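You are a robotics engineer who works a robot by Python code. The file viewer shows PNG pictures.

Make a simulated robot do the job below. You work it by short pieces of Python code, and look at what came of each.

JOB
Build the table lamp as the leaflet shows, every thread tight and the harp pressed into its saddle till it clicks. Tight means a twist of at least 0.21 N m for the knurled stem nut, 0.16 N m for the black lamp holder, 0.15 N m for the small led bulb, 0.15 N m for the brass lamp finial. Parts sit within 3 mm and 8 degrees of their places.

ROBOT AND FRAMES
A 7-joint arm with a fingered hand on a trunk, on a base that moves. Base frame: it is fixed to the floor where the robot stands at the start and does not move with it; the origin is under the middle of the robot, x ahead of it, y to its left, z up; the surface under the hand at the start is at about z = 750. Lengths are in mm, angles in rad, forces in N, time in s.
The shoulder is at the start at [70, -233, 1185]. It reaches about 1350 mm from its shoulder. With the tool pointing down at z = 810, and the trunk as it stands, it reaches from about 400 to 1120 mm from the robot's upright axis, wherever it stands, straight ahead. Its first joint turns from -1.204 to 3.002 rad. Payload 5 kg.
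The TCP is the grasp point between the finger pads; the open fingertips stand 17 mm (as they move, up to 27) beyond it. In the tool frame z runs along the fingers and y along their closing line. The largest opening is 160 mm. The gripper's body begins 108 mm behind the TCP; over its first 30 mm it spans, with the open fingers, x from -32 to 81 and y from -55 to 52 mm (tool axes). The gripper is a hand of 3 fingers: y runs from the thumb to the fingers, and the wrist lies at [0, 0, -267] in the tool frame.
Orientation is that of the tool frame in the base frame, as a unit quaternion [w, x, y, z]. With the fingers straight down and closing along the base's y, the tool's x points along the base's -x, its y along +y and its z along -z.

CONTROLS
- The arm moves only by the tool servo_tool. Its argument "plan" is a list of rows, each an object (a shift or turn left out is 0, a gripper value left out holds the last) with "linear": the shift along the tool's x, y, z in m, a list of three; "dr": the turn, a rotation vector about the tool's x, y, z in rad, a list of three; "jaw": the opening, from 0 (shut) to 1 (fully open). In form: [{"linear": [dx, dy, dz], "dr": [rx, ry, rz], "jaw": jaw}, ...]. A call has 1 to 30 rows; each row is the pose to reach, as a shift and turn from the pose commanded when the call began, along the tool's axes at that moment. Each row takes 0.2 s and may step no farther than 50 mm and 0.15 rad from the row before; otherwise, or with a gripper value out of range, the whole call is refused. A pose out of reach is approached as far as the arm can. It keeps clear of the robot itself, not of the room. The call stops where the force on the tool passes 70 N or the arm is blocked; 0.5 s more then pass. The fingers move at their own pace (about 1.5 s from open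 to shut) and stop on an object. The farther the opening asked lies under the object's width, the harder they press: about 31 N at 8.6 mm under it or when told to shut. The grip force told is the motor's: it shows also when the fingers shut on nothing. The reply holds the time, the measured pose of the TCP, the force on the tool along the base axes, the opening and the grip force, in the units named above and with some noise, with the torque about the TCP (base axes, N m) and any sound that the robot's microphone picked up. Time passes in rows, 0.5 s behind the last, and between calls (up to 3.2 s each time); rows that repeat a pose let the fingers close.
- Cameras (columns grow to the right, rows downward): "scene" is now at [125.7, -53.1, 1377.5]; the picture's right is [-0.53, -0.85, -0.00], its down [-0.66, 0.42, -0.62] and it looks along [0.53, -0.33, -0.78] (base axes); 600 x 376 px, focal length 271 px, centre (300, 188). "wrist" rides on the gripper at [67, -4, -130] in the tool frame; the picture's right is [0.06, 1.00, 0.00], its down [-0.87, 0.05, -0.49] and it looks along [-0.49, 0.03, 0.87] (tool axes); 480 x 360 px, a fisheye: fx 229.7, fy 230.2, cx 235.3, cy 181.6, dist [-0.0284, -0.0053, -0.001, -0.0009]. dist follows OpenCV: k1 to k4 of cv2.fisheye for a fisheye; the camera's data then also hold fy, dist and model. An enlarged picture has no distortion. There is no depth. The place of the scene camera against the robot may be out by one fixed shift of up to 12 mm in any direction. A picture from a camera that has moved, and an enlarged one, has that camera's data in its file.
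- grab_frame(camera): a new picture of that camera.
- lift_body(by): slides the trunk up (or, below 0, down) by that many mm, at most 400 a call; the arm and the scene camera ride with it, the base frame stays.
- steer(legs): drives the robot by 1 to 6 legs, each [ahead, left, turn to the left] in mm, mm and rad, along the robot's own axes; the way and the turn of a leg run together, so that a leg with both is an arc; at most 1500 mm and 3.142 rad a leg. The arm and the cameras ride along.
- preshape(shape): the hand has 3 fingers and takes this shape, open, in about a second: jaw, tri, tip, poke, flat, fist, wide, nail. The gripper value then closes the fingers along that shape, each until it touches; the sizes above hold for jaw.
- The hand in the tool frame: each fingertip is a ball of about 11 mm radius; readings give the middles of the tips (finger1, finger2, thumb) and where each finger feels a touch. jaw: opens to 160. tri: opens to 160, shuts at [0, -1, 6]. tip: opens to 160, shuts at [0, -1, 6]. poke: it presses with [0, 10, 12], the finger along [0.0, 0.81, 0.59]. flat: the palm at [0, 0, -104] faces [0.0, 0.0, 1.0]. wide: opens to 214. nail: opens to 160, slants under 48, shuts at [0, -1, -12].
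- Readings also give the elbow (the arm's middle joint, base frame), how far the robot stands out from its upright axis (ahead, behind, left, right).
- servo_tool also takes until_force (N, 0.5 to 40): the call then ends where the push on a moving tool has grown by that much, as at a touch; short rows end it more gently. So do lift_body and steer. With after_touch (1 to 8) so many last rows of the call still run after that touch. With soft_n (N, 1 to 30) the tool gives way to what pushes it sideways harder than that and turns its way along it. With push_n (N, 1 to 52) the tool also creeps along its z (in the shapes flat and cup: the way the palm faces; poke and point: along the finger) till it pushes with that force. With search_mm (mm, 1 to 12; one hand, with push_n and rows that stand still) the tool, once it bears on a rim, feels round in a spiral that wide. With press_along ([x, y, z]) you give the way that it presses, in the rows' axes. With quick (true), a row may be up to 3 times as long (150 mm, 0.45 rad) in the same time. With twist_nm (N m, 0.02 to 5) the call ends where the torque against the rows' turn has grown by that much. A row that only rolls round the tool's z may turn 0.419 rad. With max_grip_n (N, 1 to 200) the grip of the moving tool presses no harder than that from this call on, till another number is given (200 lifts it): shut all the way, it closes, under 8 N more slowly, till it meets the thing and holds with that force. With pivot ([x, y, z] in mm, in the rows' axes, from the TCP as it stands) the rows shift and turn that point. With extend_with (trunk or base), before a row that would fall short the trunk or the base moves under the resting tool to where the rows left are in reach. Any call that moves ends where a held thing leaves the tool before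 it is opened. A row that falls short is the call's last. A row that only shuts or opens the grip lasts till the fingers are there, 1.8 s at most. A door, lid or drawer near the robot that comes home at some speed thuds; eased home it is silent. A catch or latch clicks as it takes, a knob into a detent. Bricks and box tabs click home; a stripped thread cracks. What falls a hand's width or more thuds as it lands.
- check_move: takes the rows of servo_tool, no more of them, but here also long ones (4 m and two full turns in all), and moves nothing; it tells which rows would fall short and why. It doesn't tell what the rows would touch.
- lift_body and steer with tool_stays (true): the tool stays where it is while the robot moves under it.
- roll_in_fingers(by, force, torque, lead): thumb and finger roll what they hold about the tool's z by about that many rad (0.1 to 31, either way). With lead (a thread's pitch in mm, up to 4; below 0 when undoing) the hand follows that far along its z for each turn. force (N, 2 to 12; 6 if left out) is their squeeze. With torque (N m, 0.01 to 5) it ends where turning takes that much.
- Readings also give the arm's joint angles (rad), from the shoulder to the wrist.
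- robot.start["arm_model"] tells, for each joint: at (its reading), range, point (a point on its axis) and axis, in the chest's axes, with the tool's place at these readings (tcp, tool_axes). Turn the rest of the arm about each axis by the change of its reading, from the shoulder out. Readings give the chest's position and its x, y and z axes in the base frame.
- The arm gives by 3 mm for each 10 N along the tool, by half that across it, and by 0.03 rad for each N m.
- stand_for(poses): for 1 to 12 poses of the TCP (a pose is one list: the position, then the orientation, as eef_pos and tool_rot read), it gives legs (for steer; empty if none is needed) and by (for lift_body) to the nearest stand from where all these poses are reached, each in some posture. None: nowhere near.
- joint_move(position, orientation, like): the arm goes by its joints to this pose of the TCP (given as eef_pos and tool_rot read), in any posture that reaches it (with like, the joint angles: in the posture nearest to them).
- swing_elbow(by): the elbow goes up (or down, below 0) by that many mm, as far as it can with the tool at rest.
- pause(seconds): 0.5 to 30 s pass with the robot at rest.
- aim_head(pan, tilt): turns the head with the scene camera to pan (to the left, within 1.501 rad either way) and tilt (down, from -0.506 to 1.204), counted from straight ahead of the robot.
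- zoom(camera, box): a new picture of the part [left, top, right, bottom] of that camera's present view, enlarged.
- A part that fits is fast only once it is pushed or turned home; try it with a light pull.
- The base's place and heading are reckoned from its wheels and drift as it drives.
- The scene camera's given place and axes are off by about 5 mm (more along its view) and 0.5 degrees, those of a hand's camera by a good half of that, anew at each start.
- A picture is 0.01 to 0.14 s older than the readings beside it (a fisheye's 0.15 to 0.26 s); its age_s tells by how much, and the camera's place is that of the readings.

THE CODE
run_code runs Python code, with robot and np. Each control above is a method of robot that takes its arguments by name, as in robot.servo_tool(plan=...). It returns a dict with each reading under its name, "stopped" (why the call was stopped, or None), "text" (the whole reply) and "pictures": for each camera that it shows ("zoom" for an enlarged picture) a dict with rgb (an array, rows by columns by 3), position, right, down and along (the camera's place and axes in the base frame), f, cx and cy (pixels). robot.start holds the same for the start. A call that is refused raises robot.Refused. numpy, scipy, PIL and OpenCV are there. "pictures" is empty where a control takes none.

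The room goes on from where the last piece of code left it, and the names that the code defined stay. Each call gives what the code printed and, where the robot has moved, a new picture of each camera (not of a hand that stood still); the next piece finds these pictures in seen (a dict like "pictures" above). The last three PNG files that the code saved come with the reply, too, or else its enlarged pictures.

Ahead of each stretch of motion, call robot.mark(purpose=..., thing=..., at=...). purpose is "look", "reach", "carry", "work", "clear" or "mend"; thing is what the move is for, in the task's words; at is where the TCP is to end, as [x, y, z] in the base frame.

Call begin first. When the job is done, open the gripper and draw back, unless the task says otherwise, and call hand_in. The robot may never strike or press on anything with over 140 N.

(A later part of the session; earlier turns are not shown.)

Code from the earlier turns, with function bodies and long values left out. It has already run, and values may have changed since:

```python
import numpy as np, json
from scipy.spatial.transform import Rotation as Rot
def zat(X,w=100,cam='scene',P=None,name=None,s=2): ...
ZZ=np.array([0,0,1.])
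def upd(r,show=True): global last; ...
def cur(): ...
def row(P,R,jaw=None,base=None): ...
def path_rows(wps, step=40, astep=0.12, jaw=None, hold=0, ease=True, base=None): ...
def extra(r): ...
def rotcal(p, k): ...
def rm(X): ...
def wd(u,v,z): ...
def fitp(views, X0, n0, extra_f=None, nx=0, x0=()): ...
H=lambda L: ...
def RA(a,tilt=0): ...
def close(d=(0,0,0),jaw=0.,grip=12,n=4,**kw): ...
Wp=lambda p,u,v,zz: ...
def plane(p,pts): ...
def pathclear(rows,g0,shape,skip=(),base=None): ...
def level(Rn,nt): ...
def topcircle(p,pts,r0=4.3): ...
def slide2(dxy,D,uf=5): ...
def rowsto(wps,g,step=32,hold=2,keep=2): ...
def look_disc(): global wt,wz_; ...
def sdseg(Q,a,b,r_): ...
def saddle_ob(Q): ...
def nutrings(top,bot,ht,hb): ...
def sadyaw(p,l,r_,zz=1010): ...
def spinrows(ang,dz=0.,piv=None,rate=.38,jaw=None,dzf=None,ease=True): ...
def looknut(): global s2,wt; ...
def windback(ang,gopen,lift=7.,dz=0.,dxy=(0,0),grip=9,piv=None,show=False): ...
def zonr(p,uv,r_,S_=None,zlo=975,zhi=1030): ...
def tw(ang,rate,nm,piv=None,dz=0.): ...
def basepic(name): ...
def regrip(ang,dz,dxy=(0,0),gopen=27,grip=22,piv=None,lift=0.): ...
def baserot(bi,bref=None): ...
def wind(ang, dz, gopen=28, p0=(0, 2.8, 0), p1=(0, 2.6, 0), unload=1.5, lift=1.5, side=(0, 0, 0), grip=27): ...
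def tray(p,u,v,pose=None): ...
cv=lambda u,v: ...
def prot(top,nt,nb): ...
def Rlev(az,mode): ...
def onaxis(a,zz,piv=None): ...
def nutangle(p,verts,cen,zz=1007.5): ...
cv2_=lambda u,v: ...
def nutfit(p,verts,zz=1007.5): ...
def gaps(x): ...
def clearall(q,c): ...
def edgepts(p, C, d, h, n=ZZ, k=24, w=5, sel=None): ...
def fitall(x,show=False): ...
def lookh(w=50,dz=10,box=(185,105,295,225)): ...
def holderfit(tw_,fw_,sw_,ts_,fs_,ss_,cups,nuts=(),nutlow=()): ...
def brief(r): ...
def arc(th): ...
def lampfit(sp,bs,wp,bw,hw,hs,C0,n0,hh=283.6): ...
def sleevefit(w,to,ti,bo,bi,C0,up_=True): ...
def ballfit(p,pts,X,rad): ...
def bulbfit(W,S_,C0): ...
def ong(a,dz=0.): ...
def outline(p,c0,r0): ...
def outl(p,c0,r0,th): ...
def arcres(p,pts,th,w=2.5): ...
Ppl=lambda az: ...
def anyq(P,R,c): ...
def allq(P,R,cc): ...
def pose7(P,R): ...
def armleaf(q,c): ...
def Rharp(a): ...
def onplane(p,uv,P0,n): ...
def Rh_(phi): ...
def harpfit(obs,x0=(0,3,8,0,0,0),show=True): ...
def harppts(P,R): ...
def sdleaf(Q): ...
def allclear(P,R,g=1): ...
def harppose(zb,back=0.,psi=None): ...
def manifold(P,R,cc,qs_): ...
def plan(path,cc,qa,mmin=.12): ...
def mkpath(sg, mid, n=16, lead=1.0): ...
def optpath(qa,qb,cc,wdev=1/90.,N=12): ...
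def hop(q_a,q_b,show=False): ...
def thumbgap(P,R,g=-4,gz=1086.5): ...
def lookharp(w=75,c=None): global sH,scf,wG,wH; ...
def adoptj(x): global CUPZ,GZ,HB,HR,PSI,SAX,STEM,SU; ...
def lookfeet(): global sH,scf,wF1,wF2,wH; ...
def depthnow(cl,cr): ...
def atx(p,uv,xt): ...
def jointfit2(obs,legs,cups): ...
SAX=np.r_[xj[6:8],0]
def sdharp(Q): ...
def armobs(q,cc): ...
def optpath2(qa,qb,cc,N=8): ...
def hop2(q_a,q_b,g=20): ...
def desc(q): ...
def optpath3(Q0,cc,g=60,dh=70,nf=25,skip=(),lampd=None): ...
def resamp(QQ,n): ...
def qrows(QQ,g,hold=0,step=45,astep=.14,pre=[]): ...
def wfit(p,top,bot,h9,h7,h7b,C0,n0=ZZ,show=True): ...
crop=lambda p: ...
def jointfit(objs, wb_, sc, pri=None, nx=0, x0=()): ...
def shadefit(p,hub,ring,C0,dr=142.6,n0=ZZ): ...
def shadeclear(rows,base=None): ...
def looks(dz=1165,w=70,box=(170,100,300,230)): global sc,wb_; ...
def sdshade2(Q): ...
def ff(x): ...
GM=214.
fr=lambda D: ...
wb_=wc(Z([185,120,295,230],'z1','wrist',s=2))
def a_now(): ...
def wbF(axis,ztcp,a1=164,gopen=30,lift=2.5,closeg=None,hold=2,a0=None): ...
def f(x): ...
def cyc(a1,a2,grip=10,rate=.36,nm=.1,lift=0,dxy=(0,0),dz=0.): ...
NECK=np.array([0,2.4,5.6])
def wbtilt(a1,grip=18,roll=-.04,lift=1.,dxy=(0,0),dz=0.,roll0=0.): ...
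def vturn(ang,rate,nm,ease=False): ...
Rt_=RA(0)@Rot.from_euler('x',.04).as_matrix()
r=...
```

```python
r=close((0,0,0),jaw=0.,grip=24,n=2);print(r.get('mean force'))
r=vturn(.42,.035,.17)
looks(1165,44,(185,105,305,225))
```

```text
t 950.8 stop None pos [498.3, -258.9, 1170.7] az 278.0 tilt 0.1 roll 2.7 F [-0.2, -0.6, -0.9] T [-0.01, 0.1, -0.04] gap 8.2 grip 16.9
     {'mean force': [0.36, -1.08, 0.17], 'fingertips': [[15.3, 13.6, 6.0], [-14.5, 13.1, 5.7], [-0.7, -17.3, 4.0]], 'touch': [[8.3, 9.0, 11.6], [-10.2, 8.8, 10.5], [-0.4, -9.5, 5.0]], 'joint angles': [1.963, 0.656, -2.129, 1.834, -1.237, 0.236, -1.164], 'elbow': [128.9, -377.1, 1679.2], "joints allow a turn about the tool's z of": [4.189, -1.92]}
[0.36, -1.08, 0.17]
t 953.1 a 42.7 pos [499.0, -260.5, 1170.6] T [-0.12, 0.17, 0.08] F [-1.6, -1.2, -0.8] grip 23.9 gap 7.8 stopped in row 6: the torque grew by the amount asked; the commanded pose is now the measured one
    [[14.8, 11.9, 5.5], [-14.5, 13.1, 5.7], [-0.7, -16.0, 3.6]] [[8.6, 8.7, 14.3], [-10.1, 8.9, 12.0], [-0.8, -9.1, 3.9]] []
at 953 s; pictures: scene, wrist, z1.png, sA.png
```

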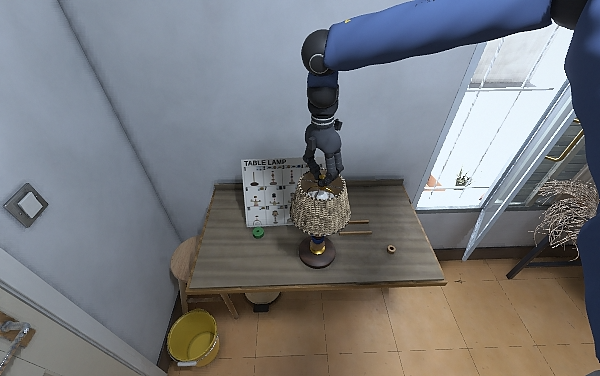

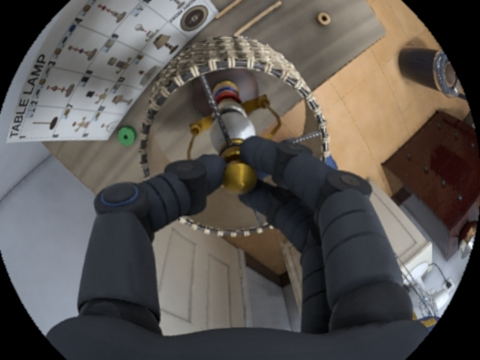

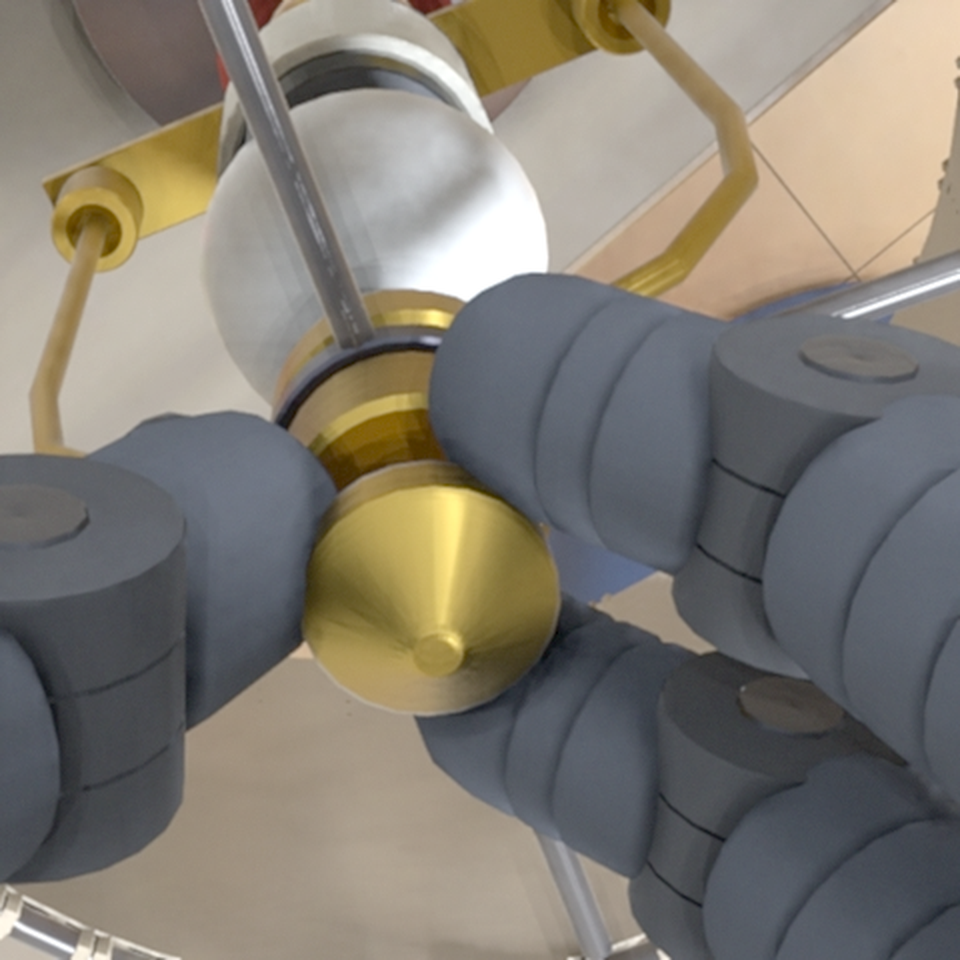

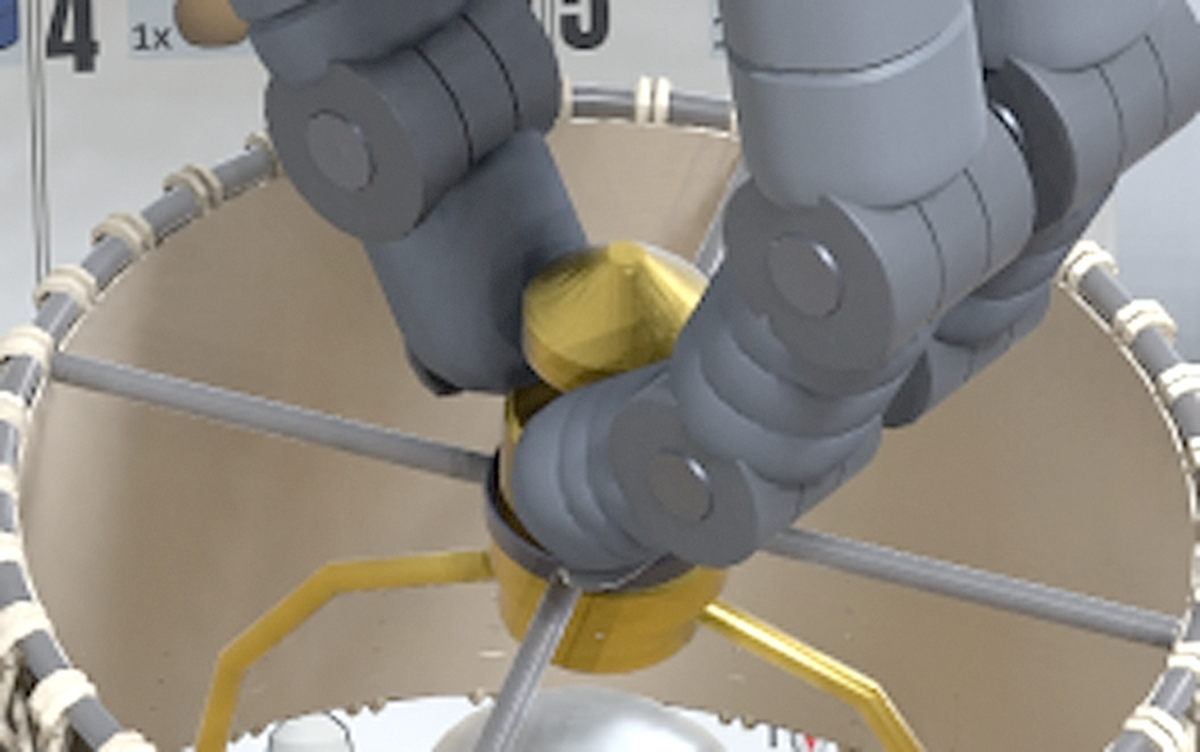

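```python
r=vturn(.33,.022,.17)
r=upd(robot.pause(seconds=.6),False);brief(r);print(r.get('mean force'))
looks(1165,44,(185,105,305,225))
```

```text
t 958.7 a 24.4 pos [498.0, -262.2, 1171.8] T [0.01, 0.2, 0.28] F [-1.3, 0.4, -0.4] grip 24.3 gap 7.9 None
    [[14.0, 11.6, 5.9], [-14.5, 13.1, 5.7], [-0.7, -16.0, 3.6]] [[9.1, 7.7, 13.9], [-10.1, 9.9, 12.3], [-0.3, -9.3, 4.5]] []
t 959.3 a 24.4 pos [498.0, -262.3, 1171.8] T [0.02, 0.17, 0.21] F [-0.1, 0.5, -0.1] grip 24.3 gap 7.9 None
[-0.38, 0.25, -0.25]
at 959 s; pictures: scene, wrist, z1.png, sA.png
```

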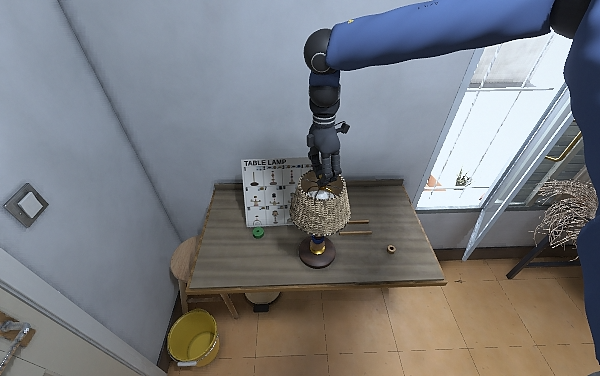

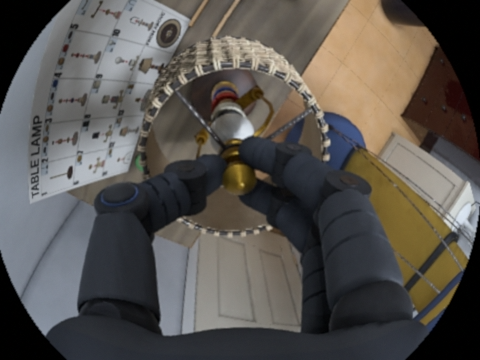

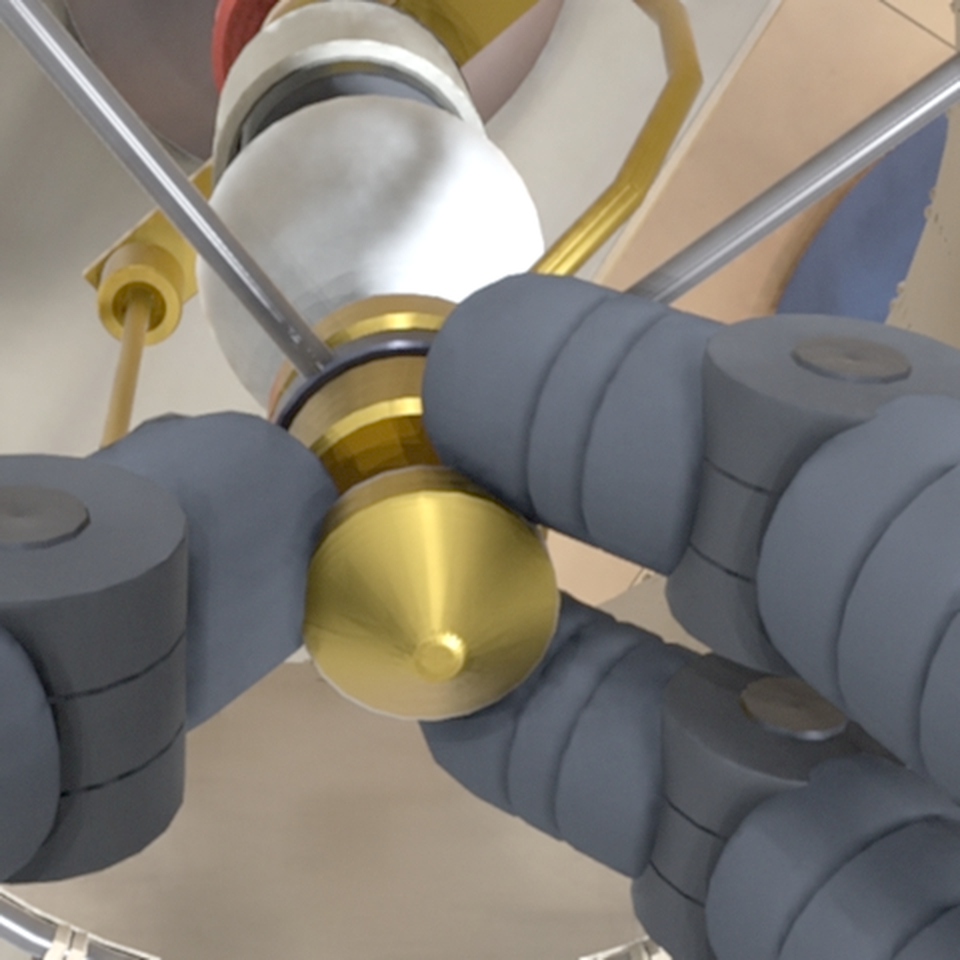

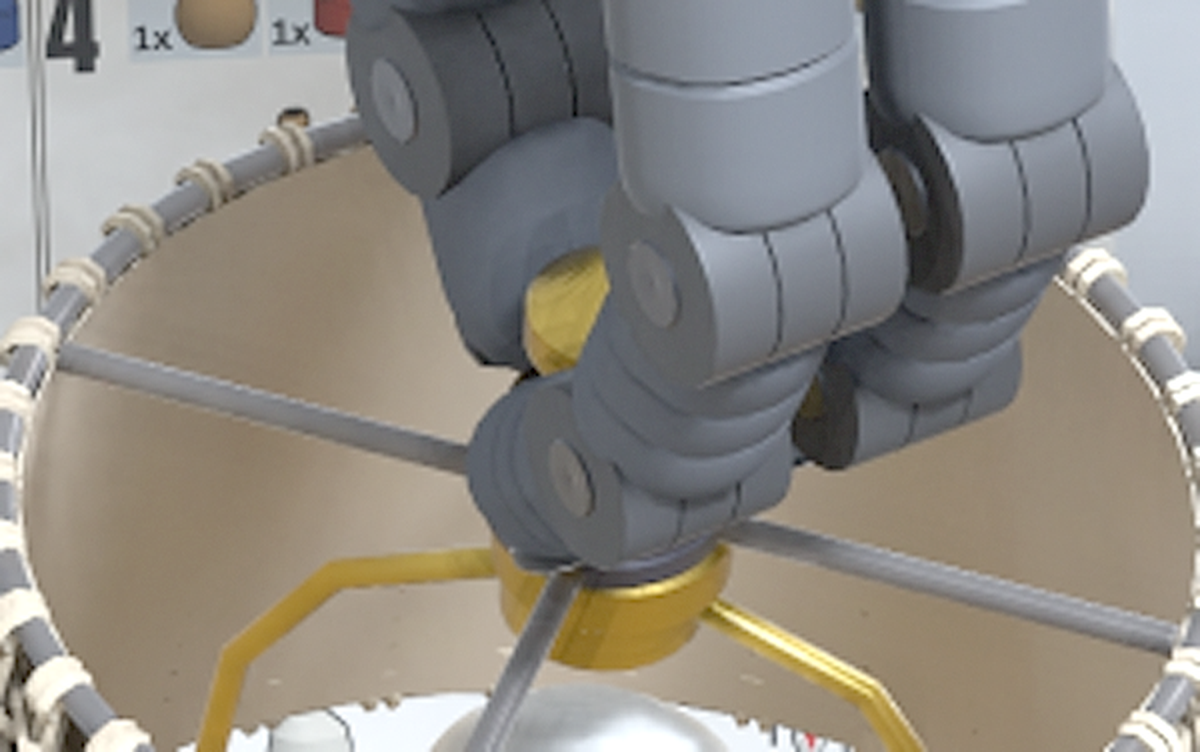

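```python
r=vturn(.13,.016,.11)
r=upd(robot.pause(seconds=.5),False);brief(r);print(r.get('mean force'));extra(r)
looks(1165,44,(185,105,305,225))
```

```text
t 961.3 a 16.9 pos [498.0, -262.3, 1171.8] T [-0.05, 0.31, 0.31] F [-2.7, -2.1, -0.9] grip 24.0 gap 7.9 None
    [[14.0, 11.6, 5.9], [-14.5, 13.1, 5.7], [-0.7, -16.0, 3.6]] [[8.7, 7.8, 14.8], [-10.5, 10.9, 12.3], [0.5, -9.5, 3.8]] []
t 961.8 a 16.8 pos [498.0, -262.3, 1171.8] T [-0.05, 0.26, 0.32] F [-4.0, -2.9, 0.1] grip 24.0 gap 7.9 None
[-3.22, -2.48, 0.29]
['mean force: [-3.22, -2.48, 0.29]', 'touch: [[8.8, 7.9, 15.0], [-9.8, 9.8, 11.8], [0.5, -9.2, 3.5]]']
at 962 s; pictures: scene, wrist, z1.png, sA.png
```

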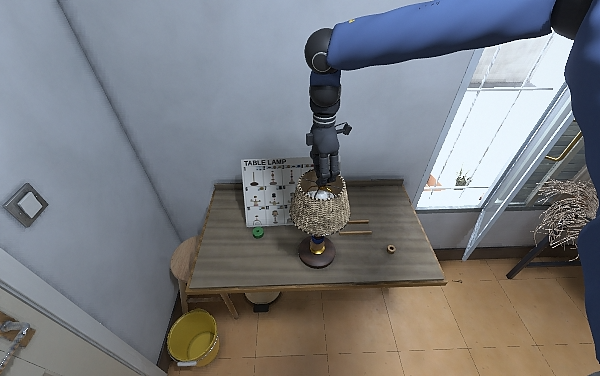

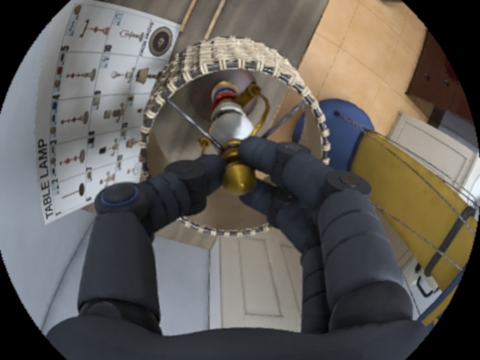

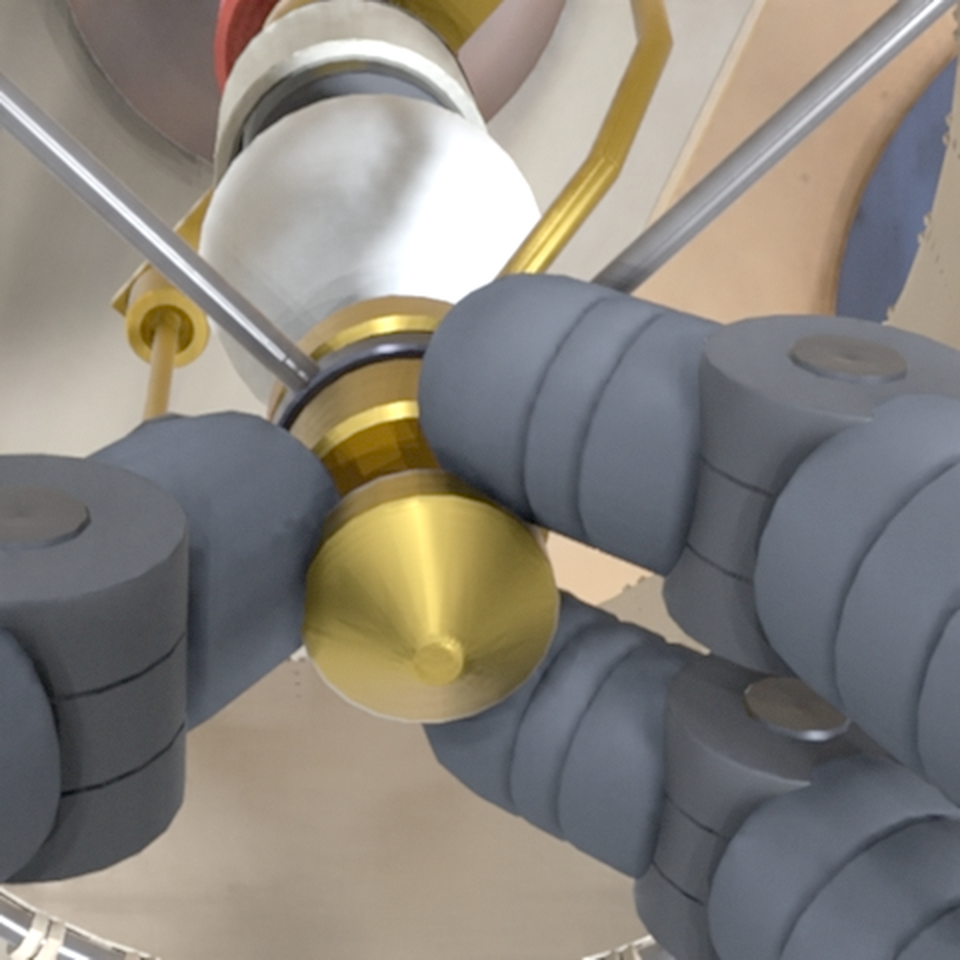

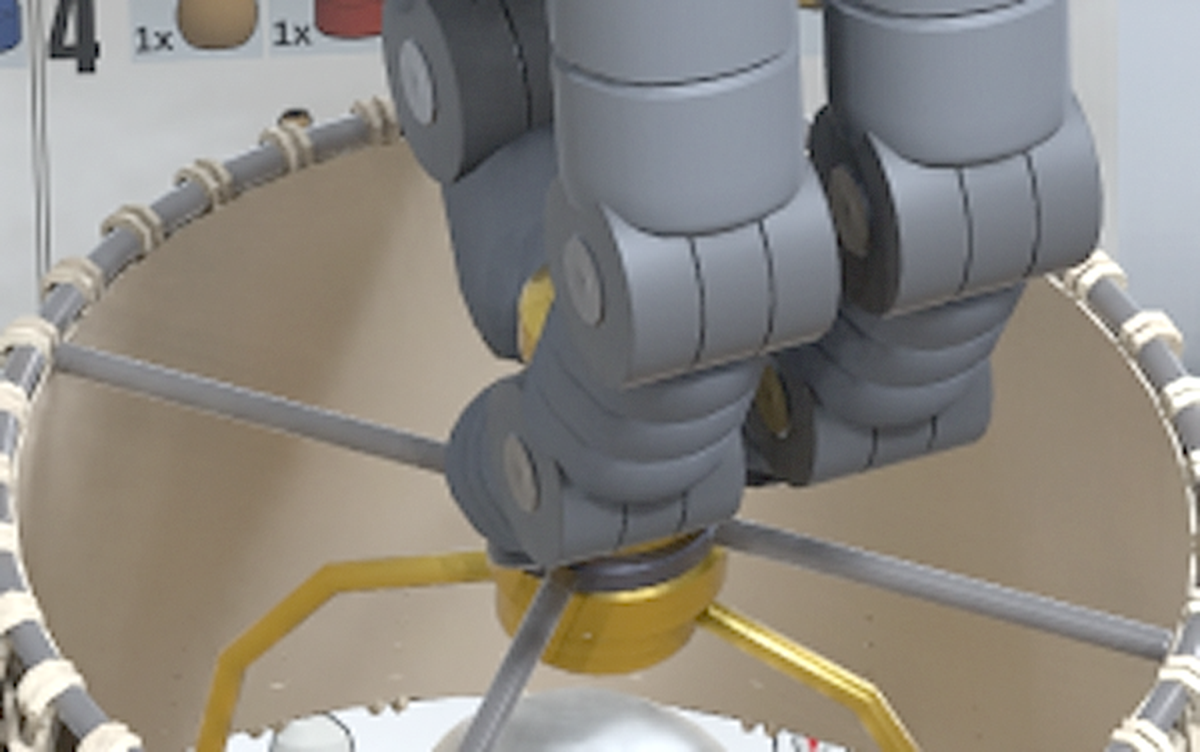

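```python
P,R=cur();d=np.array([-.6,-.5,0]);g=44/GM
robot.mark(purpose='clear',thing='brass lamp finial',at=[float(v) for v in P+ZZ*75])
rows=[row(P+d,R,jaw=g),row(P+d,R,jaw=g),row(P+d+ZZ*5,R,jaw=g),row(P+d+ZZ*20,R,jaw=g),row(P+d+ZZ*42,R,jaw=g),row(P+d+ZZ*64,R,jaw=.35),row(P+d+ZZ*75,R,jaw=.5),row(P+d+ZZ*75,R,jaw=.5),row(P+d+ZZ*75,R,jaw=.5)]
r=upd(robot.servo_tool(plan=rows));extra(r)
looks(1150,60,(140,40,330,230))
```

```text
t 965.9 stop None pos [497.6, -261.6, 1246.5] az 242.8 tilt 0.2 roll 3.4 F [0.0, 1.0, -0.3] T [-0.01, 0.01, 0.0] gap 104.1 grip 0.0
     {'mean force': [-0.18, -0.17, 0.37], 'fingertips': [[14.3, 64.7, 7.1], [-14.8, 63.3, 6.3], [-0.4, -65.3, 5.1]], 'joint angles': [2.051, 0.674, -2.091, 1.824, -1.309, 0.349, -0.586], 'elbow': [105.9, -376.4, 1712.5], "joints allow a turn about the tool's z of": [3.491, -2.443]}
['mean force: [-0.18, -0.17, 0.37]', "joints allow a turn about the tool's z of: [3.491, -2.443]"]
at 966 s; pictures: scene, wrist, z1.png, sA.png
```

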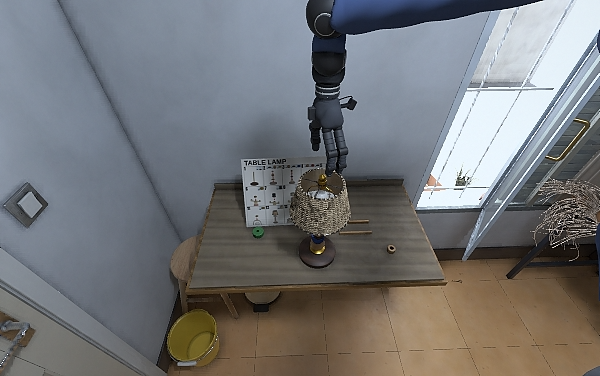

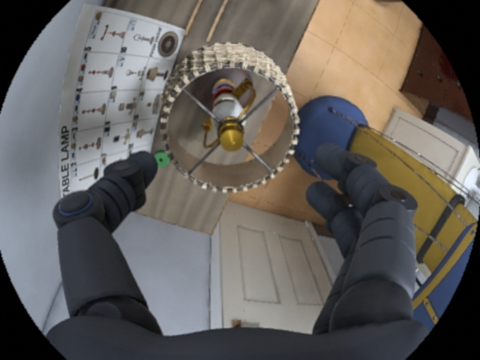

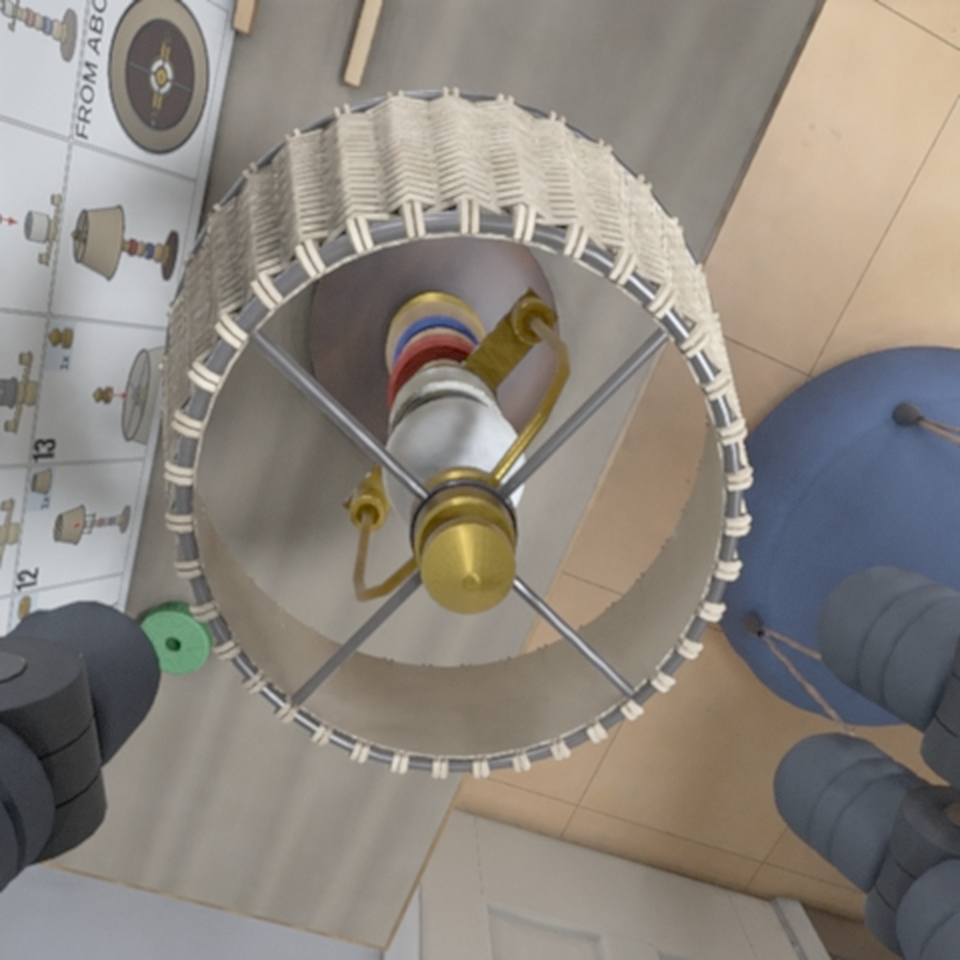

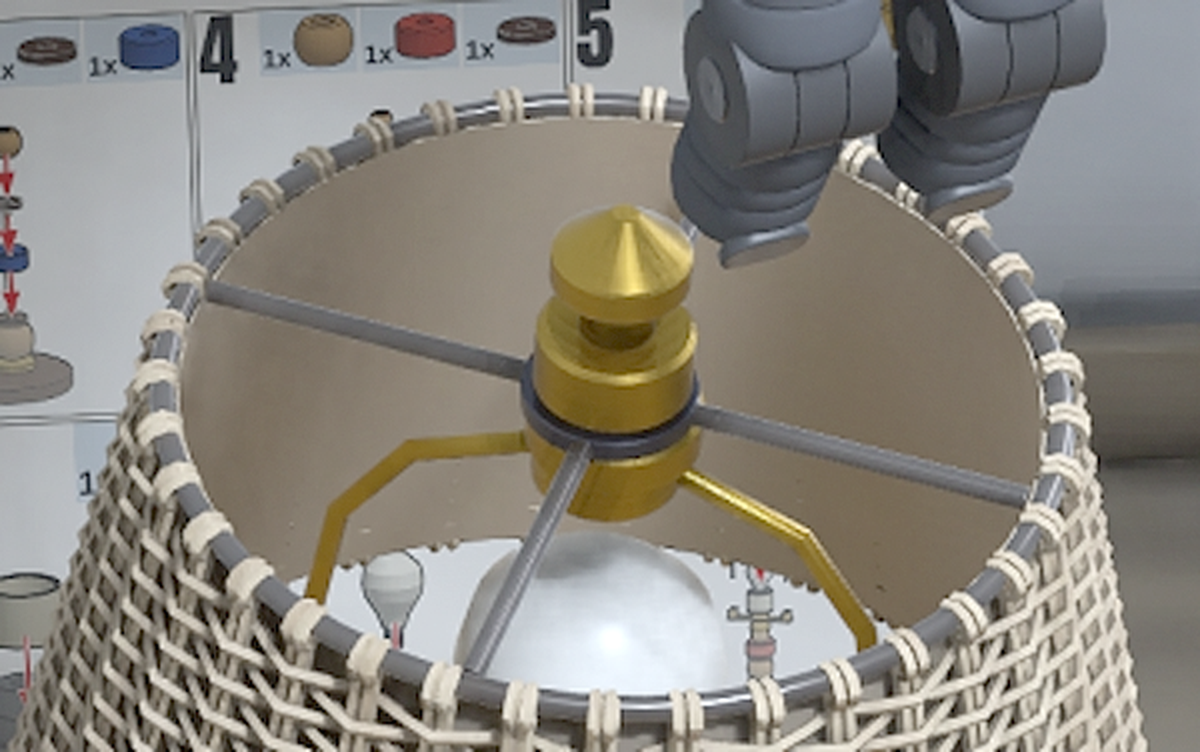

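```python
ring=[(181,445),(192,400),(247,312),(335,242),(440,218),(495,221),(598,255),(680,322),(735,452),(737,500),(722,590),(678,662),(615,722),(540,760),(460,767),(380,761),(305,724),(240,667),(196,590),(181,500)]
C,n,_,e=fitp([(wb_,[(142.6,-2,H(ring))])],np.r_[SAX[:2],1148],ZZ);print('shade top',C,'tilt',np.degrees(np.arccos(n[2])),e)
E=[rm(onplane(wb_,uv,C-n*2,n)) for uv in[(255,335),(635,697),(665,338),(295,703)]]
print('spokes',np.degrees(np.arctan2(*(E[0]-E[1])[1::-1]))-90,np.degrees(np.arctan2(*(E[2]-E[3])[1::-1])))
d=rm(Wp(wb_,535,317,1010))-rm(Wp(wb_,368,510,1010));print('saddle',np.degrees(np.arctan2(d[1],d[0])),np.linalg.norm(d))
P,R=cur();Pe=wd(730,60,1230);Re=RA(10)
rows=path_rows([(wd(590,120,1262),Re),(Pe,Re)],38,.1,jaw=160/GM,hold=1)
print(pathclear([dict(rw,jaw=1.) for rw in rows],104,'jaw'))
t=robot.check_move(plan=rows)['text'];print(t[:120])
if 'every row is in reach' in t:
    robot.mark(purpose='clear',thing='table lamp',at=[float(v) for v in Pe])
    r=upd(robot.servo_tool(plan=rows));extra(r)
    S_=rotcal(robot.grab_frame(camera='scene')['pictures']['scene'],'s')
    sc=zat(np.r_[SAX[:2],1000],190,P=S_,name='sA');s2_=zat(np.r_[SAX[:2],850],70,P=S_,name='sB')
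```

```text
shade top [ 498.44 -258.87 1148.55] tilt 1.6209446857757122 1.54
spokes -24.80104418439221 -25.157143688234335
saddle -22.74105704944843 96.38844627781997
[(82.4, 'shade'), (89.7, 'shade'), (94.6, 'shade'), (100.7, 'shade'), (109.1, 'shade'), (122.1, 'shade'), (139.7, 'shade'), (156.5, 'shade'), (163.3, 'shade'), (163.3, 'shade')]
every row is in reach
fingertips at the last pose, as now bent (base frame): [[175.0, -338.0, 1221.0], [192.0, -313.0, 1
t 968.1 stop None pos [237.4, -361.0, 1227.7] az 236.3 tilt 0.2 roll -0.1 F [0.0, -0.2, 0.2] T [-0.02, 0.03, -0.02] gap 159.8 grip 0.0
     {'fingertips': [[15.0, 90.9, 7.1], [-14.4, 91.0, 5.9], [0.7, -92.5, 4.5]], 'joint angles': [2.225, 1.213, -2.206, 2.138, -1.442, 0.169, -0.693], 'elbow': [-185.3, -409.8, 1639.7], "joints allow a turn about the tool's z of": [3.665, -2.269]}
["joints allow a turn about the tool's z of: [3.665, -2.269]"]
at 968 s; pictures: scene, wrist, sA.png, sB.png
```

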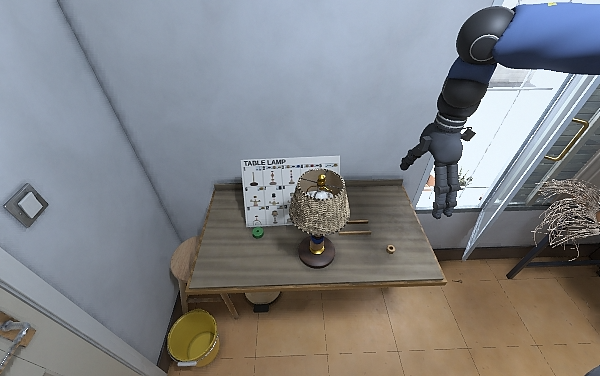

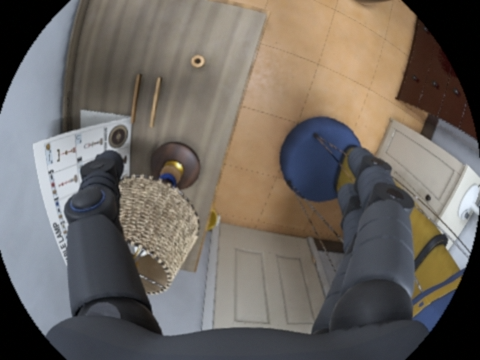

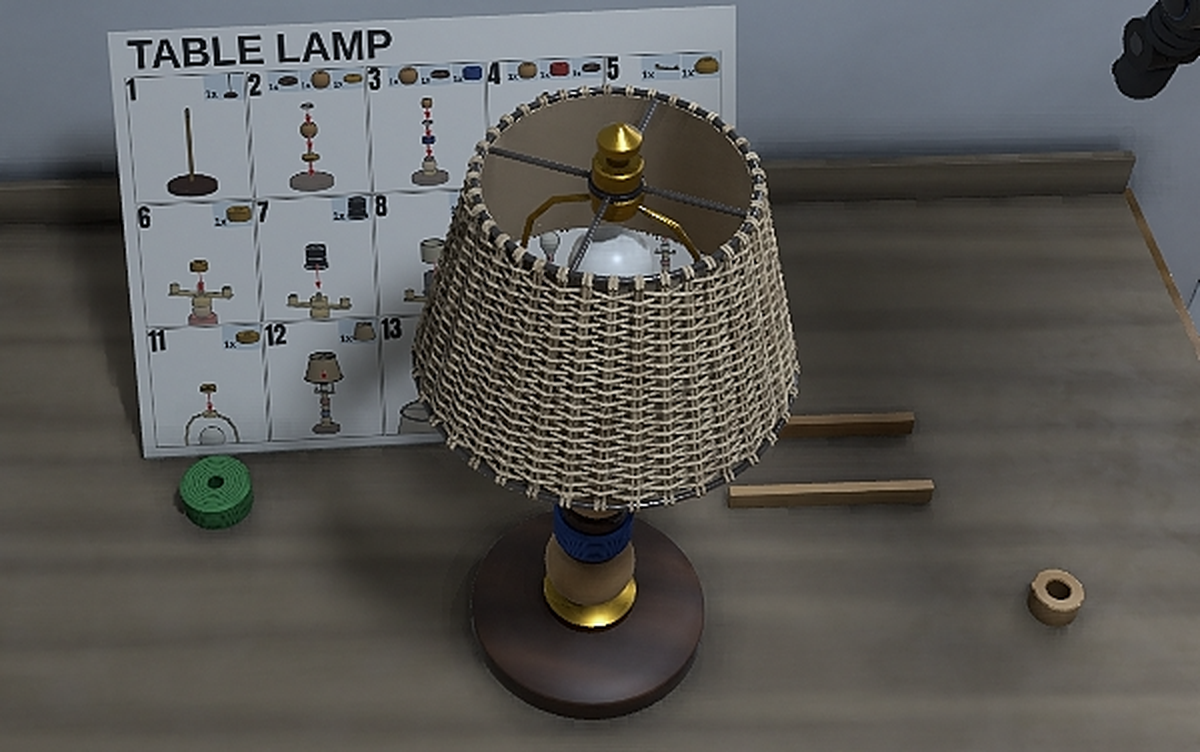

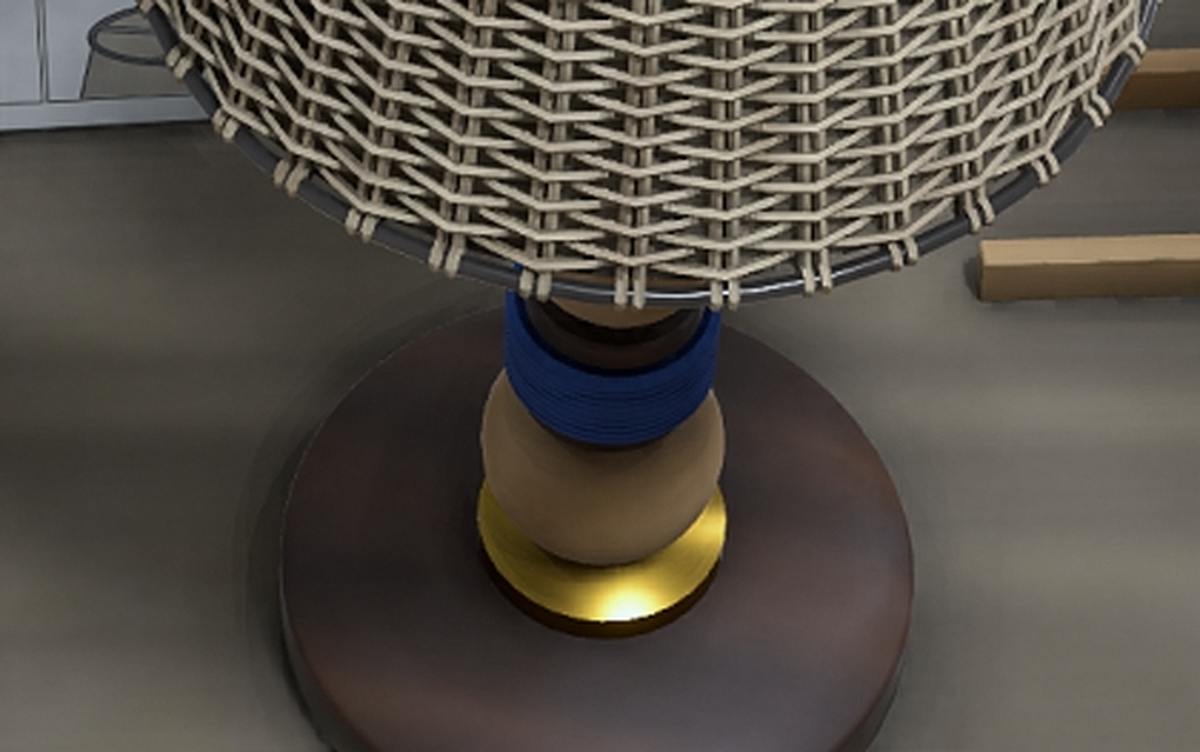

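Request:
hand_in()

```text
Handed in.
```

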